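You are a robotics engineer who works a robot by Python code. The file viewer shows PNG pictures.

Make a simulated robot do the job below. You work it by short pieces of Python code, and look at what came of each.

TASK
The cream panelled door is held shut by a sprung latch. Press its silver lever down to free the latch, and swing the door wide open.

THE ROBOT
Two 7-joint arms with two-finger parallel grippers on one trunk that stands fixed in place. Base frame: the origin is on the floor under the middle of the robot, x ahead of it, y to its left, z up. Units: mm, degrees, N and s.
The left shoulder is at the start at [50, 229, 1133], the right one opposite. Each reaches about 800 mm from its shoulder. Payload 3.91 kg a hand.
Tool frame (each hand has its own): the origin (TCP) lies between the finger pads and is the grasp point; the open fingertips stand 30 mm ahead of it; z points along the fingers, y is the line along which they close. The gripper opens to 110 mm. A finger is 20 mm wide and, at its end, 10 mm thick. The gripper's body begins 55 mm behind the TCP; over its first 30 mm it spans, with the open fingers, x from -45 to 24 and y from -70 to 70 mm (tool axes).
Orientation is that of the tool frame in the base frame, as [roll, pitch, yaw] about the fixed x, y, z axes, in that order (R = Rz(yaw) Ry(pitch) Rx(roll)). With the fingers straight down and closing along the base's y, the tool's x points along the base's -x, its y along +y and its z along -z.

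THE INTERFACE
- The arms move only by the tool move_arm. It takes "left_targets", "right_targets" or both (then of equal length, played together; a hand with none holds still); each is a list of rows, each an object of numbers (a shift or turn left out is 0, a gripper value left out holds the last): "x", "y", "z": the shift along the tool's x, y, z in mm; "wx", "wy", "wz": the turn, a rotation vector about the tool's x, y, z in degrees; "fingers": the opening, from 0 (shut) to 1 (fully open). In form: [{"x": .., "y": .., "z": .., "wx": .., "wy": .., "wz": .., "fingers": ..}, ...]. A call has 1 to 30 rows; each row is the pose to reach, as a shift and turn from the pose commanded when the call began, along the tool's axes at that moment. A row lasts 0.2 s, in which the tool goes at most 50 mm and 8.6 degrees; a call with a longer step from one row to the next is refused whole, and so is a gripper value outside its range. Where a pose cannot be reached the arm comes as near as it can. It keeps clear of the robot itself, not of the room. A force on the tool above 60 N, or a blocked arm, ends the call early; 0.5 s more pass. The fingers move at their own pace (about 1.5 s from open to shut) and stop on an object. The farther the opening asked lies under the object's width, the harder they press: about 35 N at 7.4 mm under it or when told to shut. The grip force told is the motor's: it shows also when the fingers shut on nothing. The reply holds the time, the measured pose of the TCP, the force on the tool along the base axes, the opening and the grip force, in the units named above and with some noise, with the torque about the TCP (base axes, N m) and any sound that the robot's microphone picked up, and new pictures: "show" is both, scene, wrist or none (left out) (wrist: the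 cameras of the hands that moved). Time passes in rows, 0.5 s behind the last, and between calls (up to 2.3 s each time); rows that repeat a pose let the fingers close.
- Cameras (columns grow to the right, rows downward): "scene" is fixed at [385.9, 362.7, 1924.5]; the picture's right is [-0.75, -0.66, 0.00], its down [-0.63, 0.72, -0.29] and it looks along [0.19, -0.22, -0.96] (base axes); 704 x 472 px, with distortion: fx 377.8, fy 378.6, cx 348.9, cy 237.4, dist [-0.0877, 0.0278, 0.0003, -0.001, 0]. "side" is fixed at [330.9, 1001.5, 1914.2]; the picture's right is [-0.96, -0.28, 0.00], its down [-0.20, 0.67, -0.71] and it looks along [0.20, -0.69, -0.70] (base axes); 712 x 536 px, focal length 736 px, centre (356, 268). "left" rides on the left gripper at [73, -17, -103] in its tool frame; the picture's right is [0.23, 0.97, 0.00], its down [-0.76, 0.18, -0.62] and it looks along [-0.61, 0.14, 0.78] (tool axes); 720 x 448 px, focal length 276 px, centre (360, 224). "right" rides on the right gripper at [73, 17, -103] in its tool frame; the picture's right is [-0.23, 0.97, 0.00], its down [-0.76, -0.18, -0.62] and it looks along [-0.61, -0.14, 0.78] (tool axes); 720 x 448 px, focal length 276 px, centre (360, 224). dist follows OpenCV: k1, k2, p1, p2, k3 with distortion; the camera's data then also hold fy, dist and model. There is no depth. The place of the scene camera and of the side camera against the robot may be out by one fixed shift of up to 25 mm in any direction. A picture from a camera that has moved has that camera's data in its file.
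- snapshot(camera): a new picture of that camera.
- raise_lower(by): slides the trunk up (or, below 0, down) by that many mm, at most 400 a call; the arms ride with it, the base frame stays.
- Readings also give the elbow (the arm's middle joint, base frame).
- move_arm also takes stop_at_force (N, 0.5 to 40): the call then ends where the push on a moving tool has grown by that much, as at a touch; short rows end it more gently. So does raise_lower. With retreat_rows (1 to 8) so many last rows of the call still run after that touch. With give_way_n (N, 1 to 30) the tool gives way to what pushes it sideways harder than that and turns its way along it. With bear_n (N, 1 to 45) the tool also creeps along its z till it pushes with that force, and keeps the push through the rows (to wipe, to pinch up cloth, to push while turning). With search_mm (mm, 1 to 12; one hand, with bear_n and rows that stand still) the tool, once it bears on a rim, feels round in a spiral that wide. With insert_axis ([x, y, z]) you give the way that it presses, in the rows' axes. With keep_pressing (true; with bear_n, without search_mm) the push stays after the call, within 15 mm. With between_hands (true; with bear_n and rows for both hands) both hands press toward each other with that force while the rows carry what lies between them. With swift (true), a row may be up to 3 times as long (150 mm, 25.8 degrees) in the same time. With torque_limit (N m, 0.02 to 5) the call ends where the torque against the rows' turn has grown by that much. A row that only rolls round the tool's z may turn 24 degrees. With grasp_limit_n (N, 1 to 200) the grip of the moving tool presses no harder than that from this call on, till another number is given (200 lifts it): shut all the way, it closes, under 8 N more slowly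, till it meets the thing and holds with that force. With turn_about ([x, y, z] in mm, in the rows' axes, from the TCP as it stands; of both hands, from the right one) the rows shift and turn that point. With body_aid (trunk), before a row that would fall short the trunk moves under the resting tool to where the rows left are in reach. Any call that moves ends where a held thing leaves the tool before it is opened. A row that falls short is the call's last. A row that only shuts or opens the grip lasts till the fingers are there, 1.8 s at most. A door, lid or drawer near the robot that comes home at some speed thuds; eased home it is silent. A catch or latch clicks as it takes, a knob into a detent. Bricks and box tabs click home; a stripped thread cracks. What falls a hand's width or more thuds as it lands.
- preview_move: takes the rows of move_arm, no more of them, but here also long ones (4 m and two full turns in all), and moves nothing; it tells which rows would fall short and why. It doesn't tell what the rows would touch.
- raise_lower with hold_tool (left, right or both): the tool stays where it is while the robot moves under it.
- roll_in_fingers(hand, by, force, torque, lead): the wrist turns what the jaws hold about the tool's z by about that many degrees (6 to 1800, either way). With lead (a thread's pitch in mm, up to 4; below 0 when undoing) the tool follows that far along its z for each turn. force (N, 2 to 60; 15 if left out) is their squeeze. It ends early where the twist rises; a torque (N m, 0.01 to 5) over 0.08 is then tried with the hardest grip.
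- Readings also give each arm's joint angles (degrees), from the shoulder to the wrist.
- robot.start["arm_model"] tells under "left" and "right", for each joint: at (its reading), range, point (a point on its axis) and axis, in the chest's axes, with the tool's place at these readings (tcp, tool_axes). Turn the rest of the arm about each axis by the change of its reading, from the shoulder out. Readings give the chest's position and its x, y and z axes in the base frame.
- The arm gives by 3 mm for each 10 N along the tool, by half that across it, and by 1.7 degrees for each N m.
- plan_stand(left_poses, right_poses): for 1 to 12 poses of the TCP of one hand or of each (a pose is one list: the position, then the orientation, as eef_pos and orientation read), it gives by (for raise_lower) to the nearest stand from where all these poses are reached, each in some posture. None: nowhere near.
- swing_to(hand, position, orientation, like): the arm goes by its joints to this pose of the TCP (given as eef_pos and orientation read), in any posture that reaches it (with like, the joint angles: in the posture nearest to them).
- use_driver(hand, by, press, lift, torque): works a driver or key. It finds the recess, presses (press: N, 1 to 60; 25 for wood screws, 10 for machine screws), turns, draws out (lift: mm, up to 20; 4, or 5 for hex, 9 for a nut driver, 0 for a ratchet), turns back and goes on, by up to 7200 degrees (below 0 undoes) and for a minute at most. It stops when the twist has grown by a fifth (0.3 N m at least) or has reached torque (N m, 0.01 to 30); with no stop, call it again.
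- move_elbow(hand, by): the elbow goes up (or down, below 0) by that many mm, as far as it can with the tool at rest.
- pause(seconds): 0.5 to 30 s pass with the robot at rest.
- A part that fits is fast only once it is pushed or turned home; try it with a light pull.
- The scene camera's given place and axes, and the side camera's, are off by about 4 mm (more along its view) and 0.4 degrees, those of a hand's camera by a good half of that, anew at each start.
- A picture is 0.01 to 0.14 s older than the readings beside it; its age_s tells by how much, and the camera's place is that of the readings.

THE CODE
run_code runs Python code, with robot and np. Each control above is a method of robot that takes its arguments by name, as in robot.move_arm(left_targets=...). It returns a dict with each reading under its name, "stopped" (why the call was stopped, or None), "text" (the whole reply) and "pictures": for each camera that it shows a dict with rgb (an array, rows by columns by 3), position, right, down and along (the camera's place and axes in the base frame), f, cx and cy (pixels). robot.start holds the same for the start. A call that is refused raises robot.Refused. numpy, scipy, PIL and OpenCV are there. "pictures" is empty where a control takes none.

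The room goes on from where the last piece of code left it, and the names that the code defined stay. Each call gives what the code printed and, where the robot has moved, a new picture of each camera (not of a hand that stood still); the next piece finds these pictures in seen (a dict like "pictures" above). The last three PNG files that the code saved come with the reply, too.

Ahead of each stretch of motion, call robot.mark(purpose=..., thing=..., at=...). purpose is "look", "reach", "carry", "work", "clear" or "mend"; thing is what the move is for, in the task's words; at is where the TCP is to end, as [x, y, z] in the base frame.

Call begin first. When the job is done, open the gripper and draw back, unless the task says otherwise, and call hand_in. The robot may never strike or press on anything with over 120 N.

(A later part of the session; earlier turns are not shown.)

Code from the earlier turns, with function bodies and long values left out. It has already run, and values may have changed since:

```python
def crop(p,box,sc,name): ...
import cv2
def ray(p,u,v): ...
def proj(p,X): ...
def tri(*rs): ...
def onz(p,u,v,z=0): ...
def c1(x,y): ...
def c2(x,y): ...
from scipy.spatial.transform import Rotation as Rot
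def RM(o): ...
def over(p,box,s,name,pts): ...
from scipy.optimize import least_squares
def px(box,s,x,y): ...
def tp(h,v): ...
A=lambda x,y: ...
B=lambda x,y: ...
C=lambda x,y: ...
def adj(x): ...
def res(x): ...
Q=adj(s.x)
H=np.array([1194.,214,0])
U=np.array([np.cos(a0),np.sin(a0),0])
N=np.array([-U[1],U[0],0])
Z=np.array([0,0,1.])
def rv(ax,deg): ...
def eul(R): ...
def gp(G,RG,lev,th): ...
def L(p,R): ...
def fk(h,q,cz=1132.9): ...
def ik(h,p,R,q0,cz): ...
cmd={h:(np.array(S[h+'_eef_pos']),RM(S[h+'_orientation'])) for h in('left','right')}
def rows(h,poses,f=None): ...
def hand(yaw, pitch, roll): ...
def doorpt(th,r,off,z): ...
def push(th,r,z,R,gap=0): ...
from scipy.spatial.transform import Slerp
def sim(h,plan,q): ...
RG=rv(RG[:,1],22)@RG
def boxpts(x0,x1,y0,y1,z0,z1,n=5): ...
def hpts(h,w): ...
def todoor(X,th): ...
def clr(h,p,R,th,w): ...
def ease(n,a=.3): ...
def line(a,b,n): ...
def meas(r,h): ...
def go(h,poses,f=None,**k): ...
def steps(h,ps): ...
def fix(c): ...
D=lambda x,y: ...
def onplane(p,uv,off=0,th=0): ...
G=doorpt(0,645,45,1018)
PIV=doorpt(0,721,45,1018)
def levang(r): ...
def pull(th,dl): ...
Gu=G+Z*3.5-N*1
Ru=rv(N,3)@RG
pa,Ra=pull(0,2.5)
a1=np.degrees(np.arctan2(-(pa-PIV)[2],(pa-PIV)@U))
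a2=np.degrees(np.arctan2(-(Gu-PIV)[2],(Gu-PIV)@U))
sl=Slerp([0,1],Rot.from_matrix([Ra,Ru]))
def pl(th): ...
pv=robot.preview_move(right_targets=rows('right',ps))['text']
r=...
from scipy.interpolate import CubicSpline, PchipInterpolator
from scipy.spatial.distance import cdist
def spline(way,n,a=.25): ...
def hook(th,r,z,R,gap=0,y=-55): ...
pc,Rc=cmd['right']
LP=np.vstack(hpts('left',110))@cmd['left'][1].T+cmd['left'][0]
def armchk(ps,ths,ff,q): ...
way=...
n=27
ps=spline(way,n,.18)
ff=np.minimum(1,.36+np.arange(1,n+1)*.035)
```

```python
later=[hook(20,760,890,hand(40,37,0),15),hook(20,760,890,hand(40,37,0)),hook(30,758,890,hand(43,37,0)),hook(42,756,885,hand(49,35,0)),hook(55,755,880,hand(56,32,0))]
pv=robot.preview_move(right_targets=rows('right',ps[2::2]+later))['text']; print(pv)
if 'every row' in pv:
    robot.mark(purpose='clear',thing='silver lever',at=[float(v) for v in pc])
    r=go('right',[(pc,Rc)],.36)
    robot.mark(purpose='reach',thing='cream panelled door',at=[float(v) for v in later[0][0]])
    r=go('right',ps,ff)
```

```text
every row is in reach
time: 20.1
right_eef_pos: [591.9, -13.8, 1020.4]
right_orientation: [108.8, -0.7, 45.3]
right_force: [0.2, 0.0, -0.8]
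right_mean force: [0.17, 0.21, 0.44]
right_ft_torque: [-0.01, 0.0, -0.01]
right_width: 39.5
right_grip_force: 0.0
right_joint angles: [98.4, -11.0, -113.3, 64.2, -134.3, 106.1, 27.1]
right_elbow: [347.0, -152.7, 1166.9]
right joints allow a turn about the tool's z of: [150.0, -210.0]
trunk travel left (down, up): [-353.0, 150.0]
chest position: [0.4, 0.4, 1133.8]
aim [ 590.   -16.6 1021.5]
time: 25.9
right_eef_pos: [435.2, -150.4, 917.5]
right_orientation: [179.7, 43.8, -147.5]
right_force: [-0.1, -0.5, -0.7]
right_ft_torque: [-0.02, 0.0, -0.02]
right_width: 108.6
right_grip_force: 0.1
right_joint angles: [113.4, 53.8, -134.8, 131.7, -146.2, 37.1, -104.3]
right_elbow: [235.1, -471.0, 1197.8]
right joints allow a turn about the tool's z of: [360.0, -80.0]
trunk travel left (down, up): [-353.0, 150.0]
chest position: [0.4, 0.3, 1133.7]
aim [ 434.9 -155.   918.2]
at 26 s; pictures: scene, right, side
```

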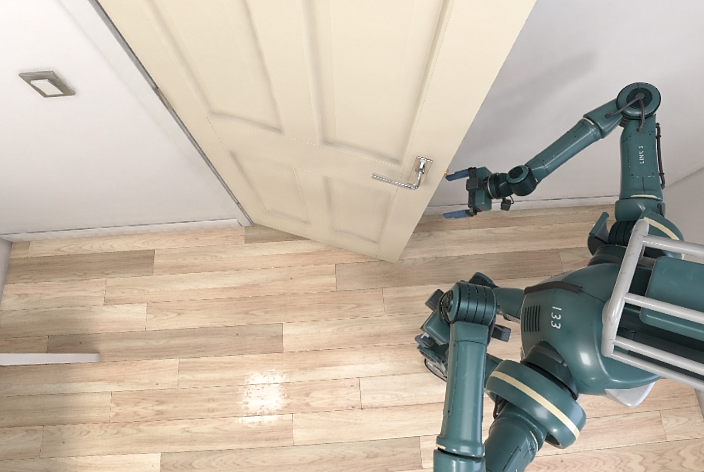

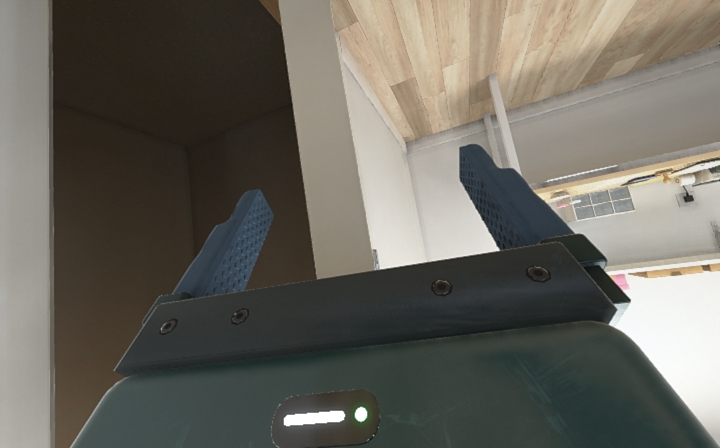

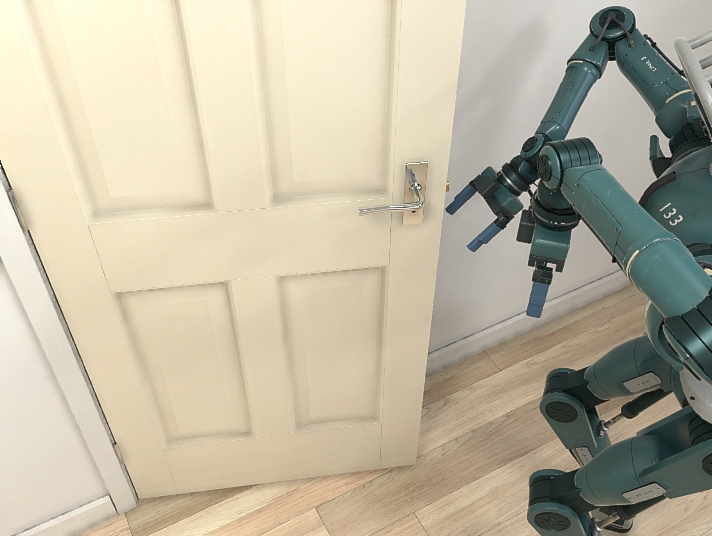

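```python
pr=seen['right']; ud=rv(Z,-20)@U
for uv in[(279,5),(316,275),(331,5),(373,265)]:
    o,d=ray(pr,*uv); X=o+d*((doorpt(20,783,0,0)-o)@ud)/(d@ud); print(todoor(X,20))
print(todoor(meas(r,'right')[0],20))
def hp(th,gap=0):
    return hook(th,np.interp(th,[20,40,55],[757,752,748]),np.interp(th,[20,32,55],[890,888,865]),hand(np.interp(th,[20,30,42,55],[40,43,49,57]),np.interp(th,[20,30,42,55],[37,37,36,33]),0),gap-4)
ins=spline([cmd['right'],hook(20,768,891,hand(39,38,0),8),hp(20,2)],7,.4)
ths=20+35*ease(23,.35); ps=ins+[hp(t) for t in ths]
print(steps('right',ps),robot.preview_move(right_targets=rows('right',ps))['text'])
armchk(ps,[20]*7+list(ths),[1]*30,r['right_joint angles'])
```

```text
[783.  -50.2 735.6]
[783.  -50.4 942.7]
[783.  -10.8 743.4]
[783.  -12.1 942.3]
[841.7 -12.5 917.5]
(np.float64(26.181395943123118), np.float64(2.6576935317580657)) every row is in reach
[840.7 -16.9 917.4] door [49, 26] fore-door 191 fore-left 369 hand-left 272 [ 112.   55. -135.  131. -149.   36. -105.]
[832.2 -17.7 915.4] door [43, 20] fore-door 186 fore-left 373 hand-left 275 [ 111.   55. -134.  130. -152.   33. -104.]
[821.4 -17.8 912.9] door [37, 16] fore-door 178 fore-left 377 hand-left 278 [ 108.   55. -132.  127. -155.   31. -104.]
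[811.1 -15.8 910.7] door [31, 12] fore-door 171 fore-left 379 hand-left 279 [ 106.   54. -131.  125. -158.   29. -103.]
[802.4 -11.  909.1] door [25, 7] fore-door 164 fore-left 376 hand-left 276 [ 104.   53. -129.  124. -160.   28. -103.]
[796.6  -5.4 908.3] door [18, 1] fore-door 159 fore-left 372 hand-left 272 [ 102.   52. -128.  123. -161.   28. -102.]
[794.5  -3.2 908.1] door [15, -2] fore-door 157 fore-left 370 hand-left 271 [ 102.   52. -127.  123. -161.   28. -102.]
[794.7  -1.4 908. ] door [14, -4] fore-door 157 fore-left 366 hand-left 267 [ 101.   51. -127.  123. -161.   29. -101.]
[795.2  -1.9 907.9] door [14, -4] fore-door 157 fore-left 359 hand-left 260 [ 101.   51. -126.  124. -162.   30. -100.]
[795.9  -2.7 907.8] door [14, -4] fore-door 157 fore-left 349 hand-left 249 [ 100.   49. -125.  125. -162.   32.  -99.]
[796.9  -3.9 907.5] door [14, -4] fore-door 156 fore-left 334 hand-left 235 [  99.   47. -124.  126. -163.   35.  -98.]
[798.1  -5.4 907.3] door [14, -4] fore-door 156 fore-left 317 hand-left 218 [  97.   44. -122.  126. -164.   38.  -96.]
[799.3  -7.1 907. ] door [15, -4] fore-door 155 fore-left 297 hand-left 199 [  96.   40. -121.  127. -164.   41.  -95.]
[800.6  -9.1 906.7] door [15, -5] fore-door 155 fore-left 275 hand-left 179 [  94.   36. -119.  127. -164.   45.  -93.]
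[801.9 -11.3 906.3] door [16, -5] fore-door 155 fore-left 253 hand-left 159 [  93.   31. -118.  126. -163.   48.  -92.]
[803.3 -13.9 905.6] door [17, -5] fore-door 155 fore-left 232 hand-left 142 [  92.   27. -116.  125. -163.   51.  -91.]
[804.6 -16.6 903.4] door [19, -5] fore-door 155 fore-left 213 hand-left 127 [  91.   22. -115.  123. -163.   52.  -90.]
[805.7 -19.5 901.3] door [20, -6] fore-door 156 fore-left 194 hand-left 115 [  90.   18. -114.  121. -162.   54.  -90.]
[806.7 -22.4 899.2] door [20, -6] fore-door 156 fore-left 176 hand-left 103 [  89.   13. -113.  118. -162.   54.  -90.]
[807.5 -25.3 897.1] door [20, -6] fore-door 157 fore-left 159 hand-left 88 [  88.    9. -113.  115. -161.   55.  -90.]
[808.2 -28.5 895. ] door [20, -6] fore-door 158 fore-left 144 hand-left 77 [  87.    4. -112.  111. -160.   54.  -90.]
[808.8 -31.9 892.7] door [21, -6] fore-door 160 fore-left 133 hand-left 74 [  87.    0. -112.  107. -160.   53.  -91.]
[809.1 -35.3 890.5] door [23, -7] fore-door 161 fore-left 126 hand-left 71 [  86.   -4. -111.  102. -159.   52.  -92.]
[809.3 -38.7 888.4] door [24, -7] fore-door 163 fore-left 122 hand-left 63 [  85.   -7. -111.   97. -159.   50.  -93.]
[809.3 -41.8 886.4] door [26, -7] fore-door 165 fore-left 117 hand-left 59 [  84.  -11. -111.   92. -158.   47.  -94.]
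[809.1 -44.6 884.7] door [28, -7] fore-door 167 fore-left 114 hand-left 59 [  84.  -14. -111.   88. -157.   45.  -95.]
[808.9 -46.8 883.2] door [29, -7] fore-door 168 fore-left 111 hand-left 61 [  83.  -16. -111.   84. -157.   43.  -96.]
[808.7 -48.5 882.2] door [30, -7] fore-door 169 fore-left 109 hand-left 63 [  83.  -18. -111.   81. -156.   42.  -97.]
[808.5 -49.5 881.6] door [31, -7] fore-door 170 fore-left 108 hand-left 64 [  83.  -20. -112.   79. -155.   41.  -98.]
[808.5 -49.9 881.3] door [31, -7] fore-door 170 fore-left 107 hand-left 65 [  83.  -20. -112.   78. -155.   40.  -98.]
at 26 s; pictures: scene, side
```

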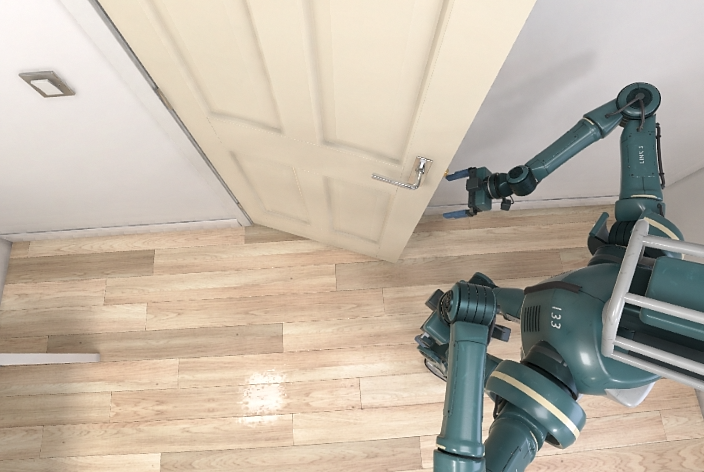

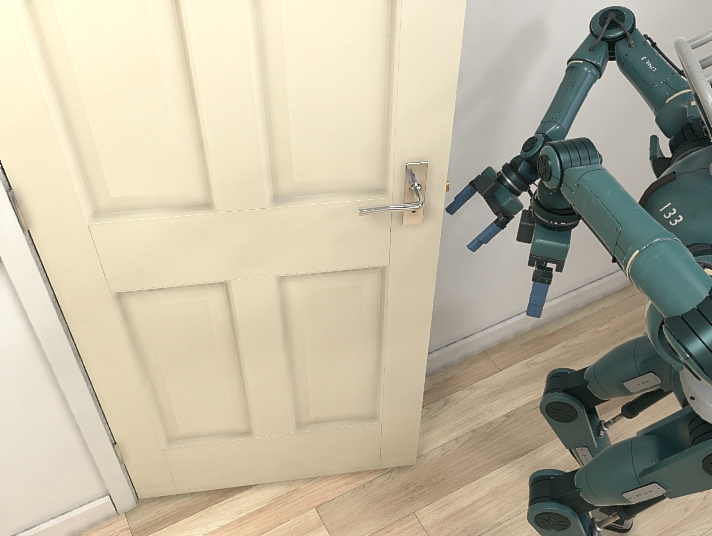

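```python
ins=spline([cmd['right'],hook(20,770,891,hand(39,38,0),13),hp(20,9)],6,.4)
tt=ease(24,.38); ths=20+35*tt; ps=ins+[hp(t,9) for t in ths]
pv=robot.preview_move(right_targets=rows('right',ps))['text']; print(steps('right',ps),pv)
if 'every row' in pv:
    robot.mark(purpose='work',thing='cream panelled door',at=[float(v) for v in ps[-1][0]])
    r=go('right',ps)
```

```text
(np.float64(25.752172929015597), np.float64(3.037094088983367)) every row is in reach
time: 32.1
right_eef_pos: [390.9, 303.8, 879.6]
right_orientation: [179.4, 56.3, -124.1]
right_force: [0.2, 0.9, -0.4]
right_ft_torque: [0.0, 0.0, 0.02]
right_width: 108.6
right_grip_force: 0.0
right_joint angles: [76.2, -17.2, -105.6, 78.9, -155.9, 43.6, -106.6]
right_elbow: [331.3, -122.5, 1060.3]
right joints allow a turn about the tool's z of: [310.0, -90.0]
trunk travel left (down, up): [-353.0, 150.0]
chest position: [0.4, 0.5, 1133.9]
aim [387.9 299.2 881.3]
at 32 s; pictures: scene, right, side
```

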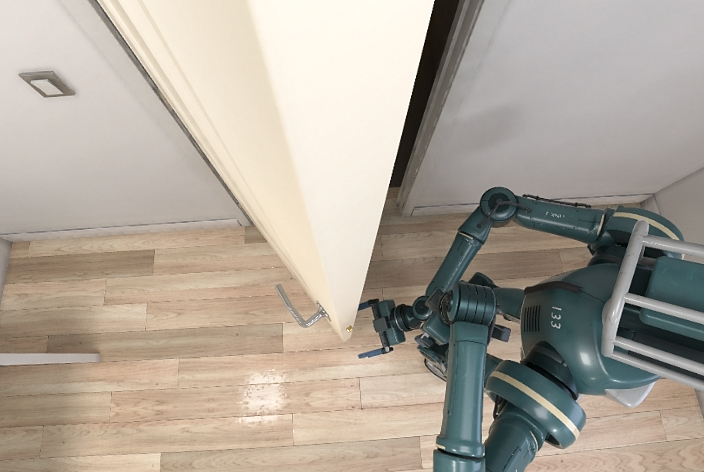

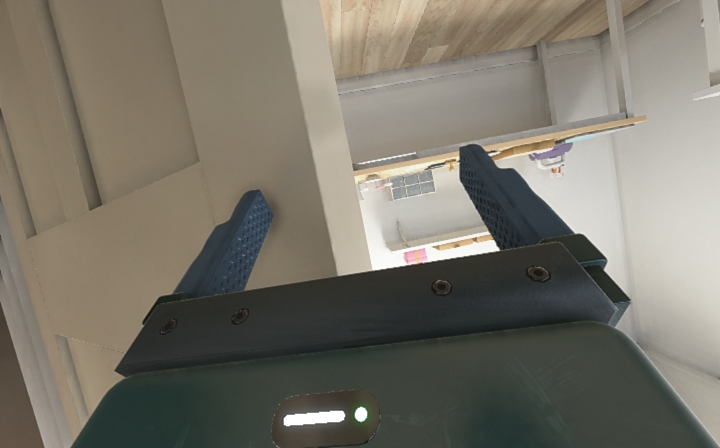

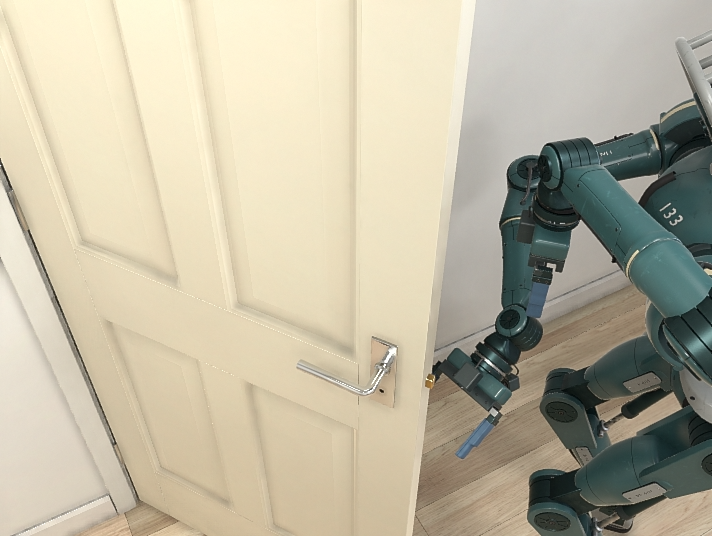

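```python
def doorang(c,uv,r_,off,z,t0):
    s=least_squares(lambda t:proj(Q[c],doorpt(t[0],r_,off,z))-uv,[t0]); return s.x[0],s.fun
print(doorang('side',(298,364),607.7,39,1014,55),doorang('scene',(278,286),607.7,39,1014,55))
print(r['left_eef_pos'],r['left_orientation'],r['left_joint angles'])
def lpz(th,gap=0): return hook(th,735,1150,hand(np.interp(th,[55,90],[48,44]),np.interp(th,[55,90],[36,26]),0),gap+4)
n=13
lps=line(cmd['left'],lpz(55,12),n); rps=line(cmd['right'],(np.array([365,90,900.]),hand(47,38,0)),n)
print(steps('left',lps),steps('right',rps),[clr('left',*p,55,110) for p in lps],[clr('right',*p,55,110) for p in rps])
print([round(cdist(np.vstack(hpts('left',110))@a[1].T+a[0],np.vstack(hpts('right',110))@b[1].T+b[0]).min()) for a,b in zip(lps,rps)])
more=[lpz(t) for t in(60,65,70,75,80,85,88,90)]
print([clr('left',*p,t,110) for p,t in zip(more,(60,65,70,75,80,85,88,90))])
print(robot.preview_move(left_targets=rows('left',lps+more),right_targets=rows('right',rps+[rps[-1]]*8))['text'])
sim('left',[lps[-1]]+more,r['left_joint angles'])
```

```text
(np.float64(56.143348982006465), array([3.7, 3.1])) (np.float64(55.917562651695235), array([0.6, 0.9]))
[290.5, 199.5, 1144.2] [179.9, 0.0, -179.9] [-16.5, 132.0, 50.8, 125.5, -42.2, 86.0, -121.1]
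(np.float64(14.594036761819957), np.float64(6.9777945709505)) (np.float64(20.784671642061298), np.float64(1.0995381588042066)) [[82, 115], [80, 110], [79, 101], [78, 92], [75, 82], [72, 74], [66, 67], [61, 61], [53, 56], [45, 40], [38, 26], [34, 16], [32, 13]] [[44, 6], [54, 19], [61, 37], [71, 58], [83, 63], [98, 74], [112, 88], [128, 104], [143, 120], [158, 137], [171, 152], [179, 162], [182, 166]]
[63, 61, 70, 81, 86, 105, 128, 134, 132, 139, 148, 155, 156]
[[29, 1], [34, 1], [39, 1], [45, 1], [51, 1], [57, 1], [60, 2], [62, 2]]
every row is in reach
[ 401.5  296.  1167.6] [-10.2 146.4  33.1 130.3 -91.2  82.4 -65. ] 0.0 elb [ 113.   390.8 1389.9] wr [ 298.7  181.7 1279.3]
[ 412.8  371.7 1167. ] [  -4.2  134.9   20.8  129.8 -102.9   80.   -74.8] 0.0 elb [  84.9  442.6 1354.8] wr [ 307.1  256.4 1274.8]
[ 427.6  434.5 1166.4] [   0.8  127.1   10.9  125.4 -111.6   76.2  -84.1] 0.0 elb [  66.5  473.3 1322.9] wr [ 318.9  318.4 1270.3]
[ 447.7  495.8 1165.8] [   3.7  121.6    3.5  117.7 -117.6   70.2  -92.7] 0.0 elb [  59.1  491.5 1297.3] wr [ 336.1  379.  1265.7]
[ 473.1  555.2 1165.1] [   1.7  118.3    1.   107.1 -120.7   62.4 -100.2] 0.0 elb [  65.3  500.8 1280.8] wr [ 358.6  437.7 1261. ]
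[ 503.6  612.1 1164.5] [  -6.7  117.4    3.8   93.7 -120.3   53.1 -106.8] 0.0 elb [  86.2  502.7 1273.5] wr [ 386.3  494.1 1256.2]
[ 538.9  666.1 1163.8] [ -20.7  119.7    9.6   77.  -114.6   41.9 -113.9] 0.0 elb [ 123.4  495.8 1272.1] wr [ 418.8  547.7 1251.4]
[ 562.3  697.  1163.4] [ -31.4  122.2   14.2   64.4 -106.7   35.3 -121. ] 0.0 elb [ 154.5  487.8 1267.3] wr [ 440.6  578.4 1248.4]
[ 578.8  716.9 1163.2] [ -40.   124.1   18.6   54.2  -98.6   31.6 -128.9] 0.0 elb [ 179.3  481.2 1258.1] wr [ 456.   598.2 1246.5]
at 32 s; pictures: scene, side
```

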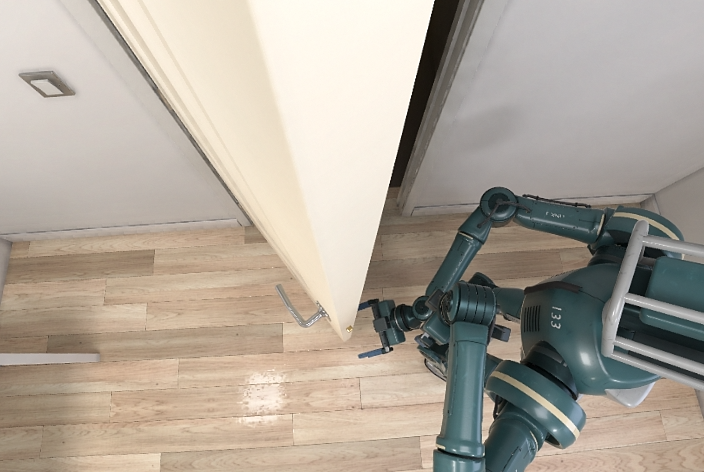

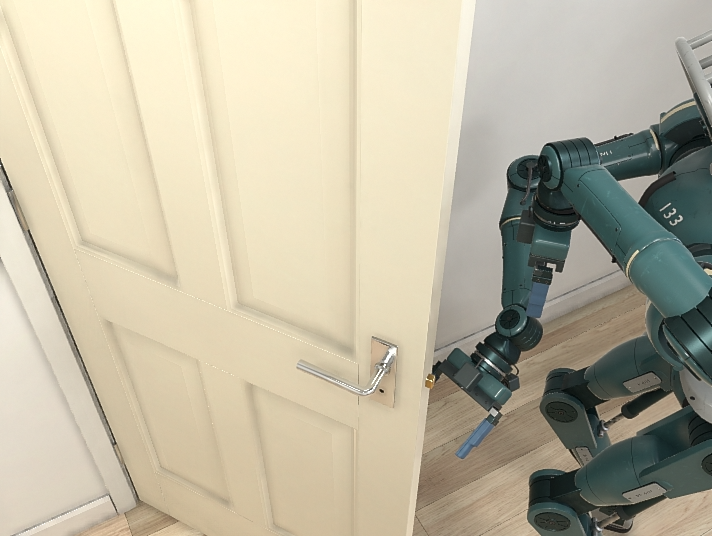

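```python
lps=line(cmd['left'],lpz(55.5,4),n)
robot.mark(purpose='reach',thing='cream panelled door',at=[float(v) for v in lps[-1][0]])
r=robot.move_arm(left_targets=rows('left',lps),right_targets=rows('right',rps)); print(r['stopped'],r['left_eef_pos'],lps[-1][0],r['left_force'],r['right_eef_pos'],r['right_force'],r.get('heard'))
if not r['stopped'] and np.linalg.norm(r['left_eef_pos']-lps[-1][0])<10:
    cmd['left']=lps[-1]; cmd['right']=rps[-1]
    ps=[lpz(55.5+32*t,4) for t in ease(30,.35)]; print(steps('left',ps))
    robot.mark(purpose='work',thing='cream panelled door',at=[float(v) for v in ps[-1][0]])
    r=go('left',ps)
```

```text
None [403.4, 310.5, 1167.9] [ 403.5  310.3 1167.6] [-0.2, 0.4, -0.1] [365.6, 94.5, 900.2] [0.8, -0.2, -0.3] None
(np.float64(18.483246390492013), np.float64(0.44021419796007466))
time: 41.5
left_eef_pos: [558.1, 688.0, 1162.2]
left_orientation: [-179.8, 63.1, -135.7]
left_force: [0.0, 0.5, -0.5]
left_ft_torque: [0.01, -0.03, 0.03]
left_width: 109.9
left_grip_force: 0.1
left_joint angles: [-31.0, 117.5, 21.6, 68.1, -113.4, 40.9, -121.2]
left_elbow: [144.2, 500.7, 1249.2]
left joints allow a turn about the tool's z of: [60.0, -300.0]
trunk travel left (down, up): [-353.0, 150.0]
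chest position: [-0.0, -0.1, 1133.2]
aim [ 555.6  689.  1163.5]
at 42 s; pictures: scene, right, left, side
```

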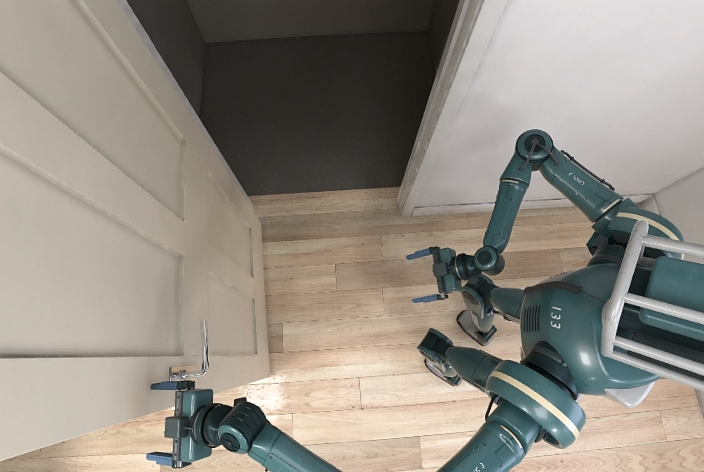

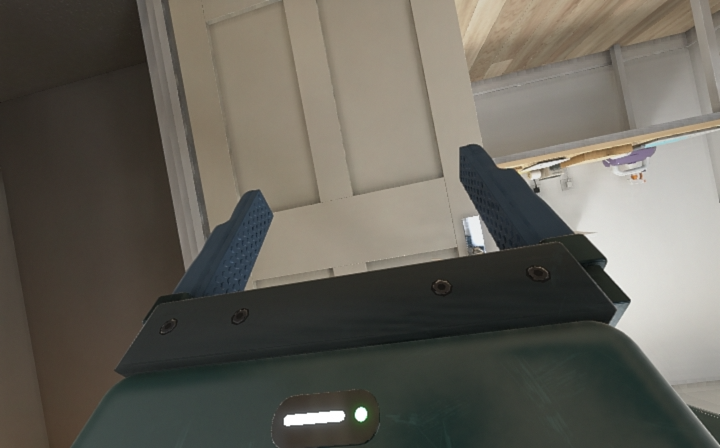

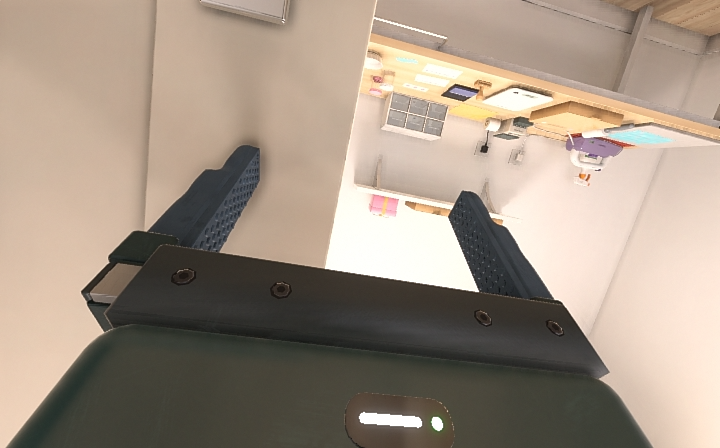

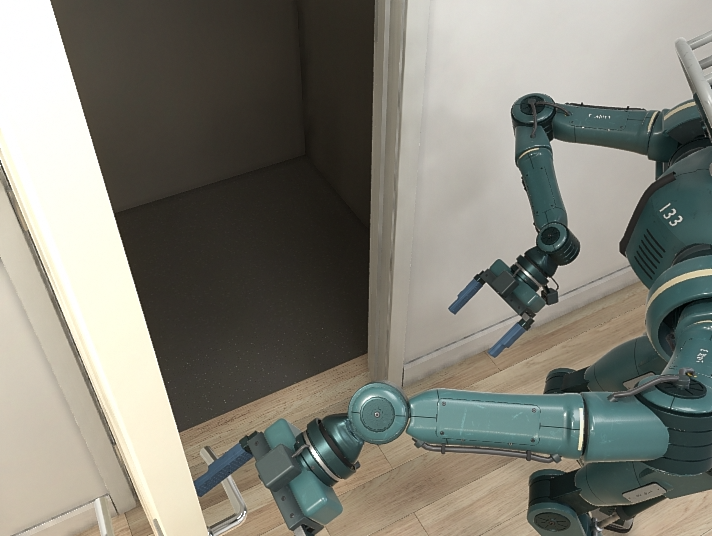

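```python
before=seen['scene']['rgb'].copy()
p,R=cmd['left']; tgt=(p+np.array([-120,-120,10.]),R); ps=line(cmd['left'],tgt,8)
pv=robot.preview_move(left_targets=rows('left',ps))['text']; print(pv)
if 'every row' in pv:
    robot.mark(purpose='clear',thing='cream panelled door',at=[float(v) for v in tgt[0]])
    r=go('left',ps)
after=robot.snapshot(camera='scene')['pictures']['scene']['rgb']
g=lambda a:cv2.cvtColor(a,cv2.COLOR_RGB2GRAY)
m=cv2.matchTemplate(g(after)[290:375,170:240],g(before)[310:355,190:220],cv2.TM_CCOEFF_NORMED); print('shift px',np.array(cv2.minMaxLoc(m)[3])-20)
print(doorang('scene',(270,376),783,-50,8,88),doorang('scene',(204,321),607.7,-98,1014,88))
```

```text
every row is in reach
time: 43.6
left_eef_pos: [436.8, 567.1, 1171.2]
left_orientation: [-179.6, 63.2, -135.6]
left_force: [-0.2, 0.0, 1.2]
left_ft_torque: [0.03, 0.0, 0.03]
left_width: 109.9
left_grip_force: 0.0
left_joint angles: [9.2, 80.9, 21.8, 114.1, -141.7, 87.7, -127.7]
left_elbow: [75.9, 535.4, 1095.1]
left joints allow a turn about the tool's z of: [40.0, -320.0]
trunk travel left (down, up): [-353.0, 150.0]
chest position: [-1.2, -0.0, 1133.7]
aim [ 435.6  569.  1173.5]
shift px [0 0]
(np.float64(87.53785893346983), array([0.1, 0.7])) (np.float64(86.65358921248253), array([0.6, 2.3]))
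at 44 s; pictures: scene, left, side
```

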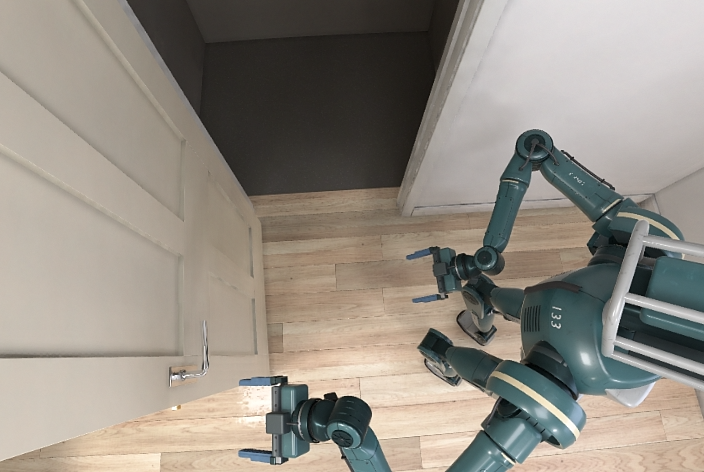

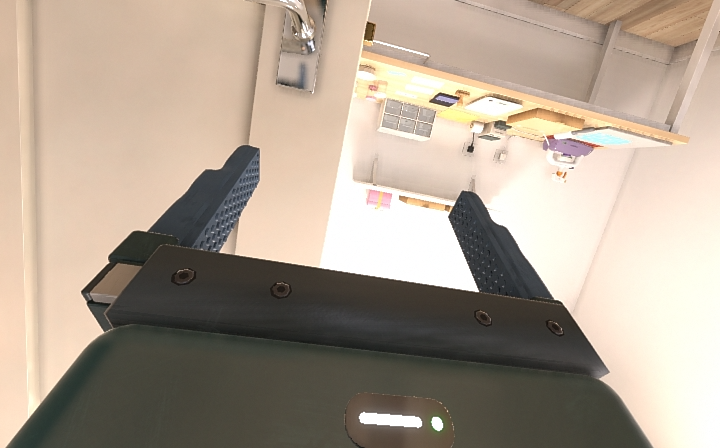

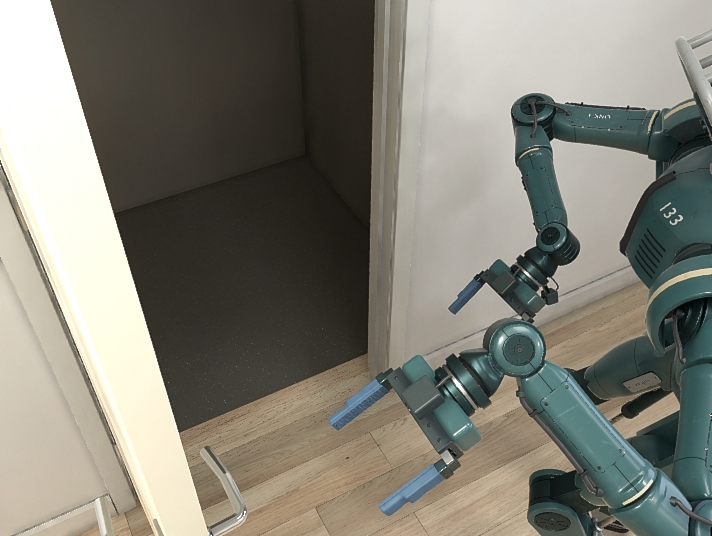

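Request:
hand_in()

```text
Handed in.
```

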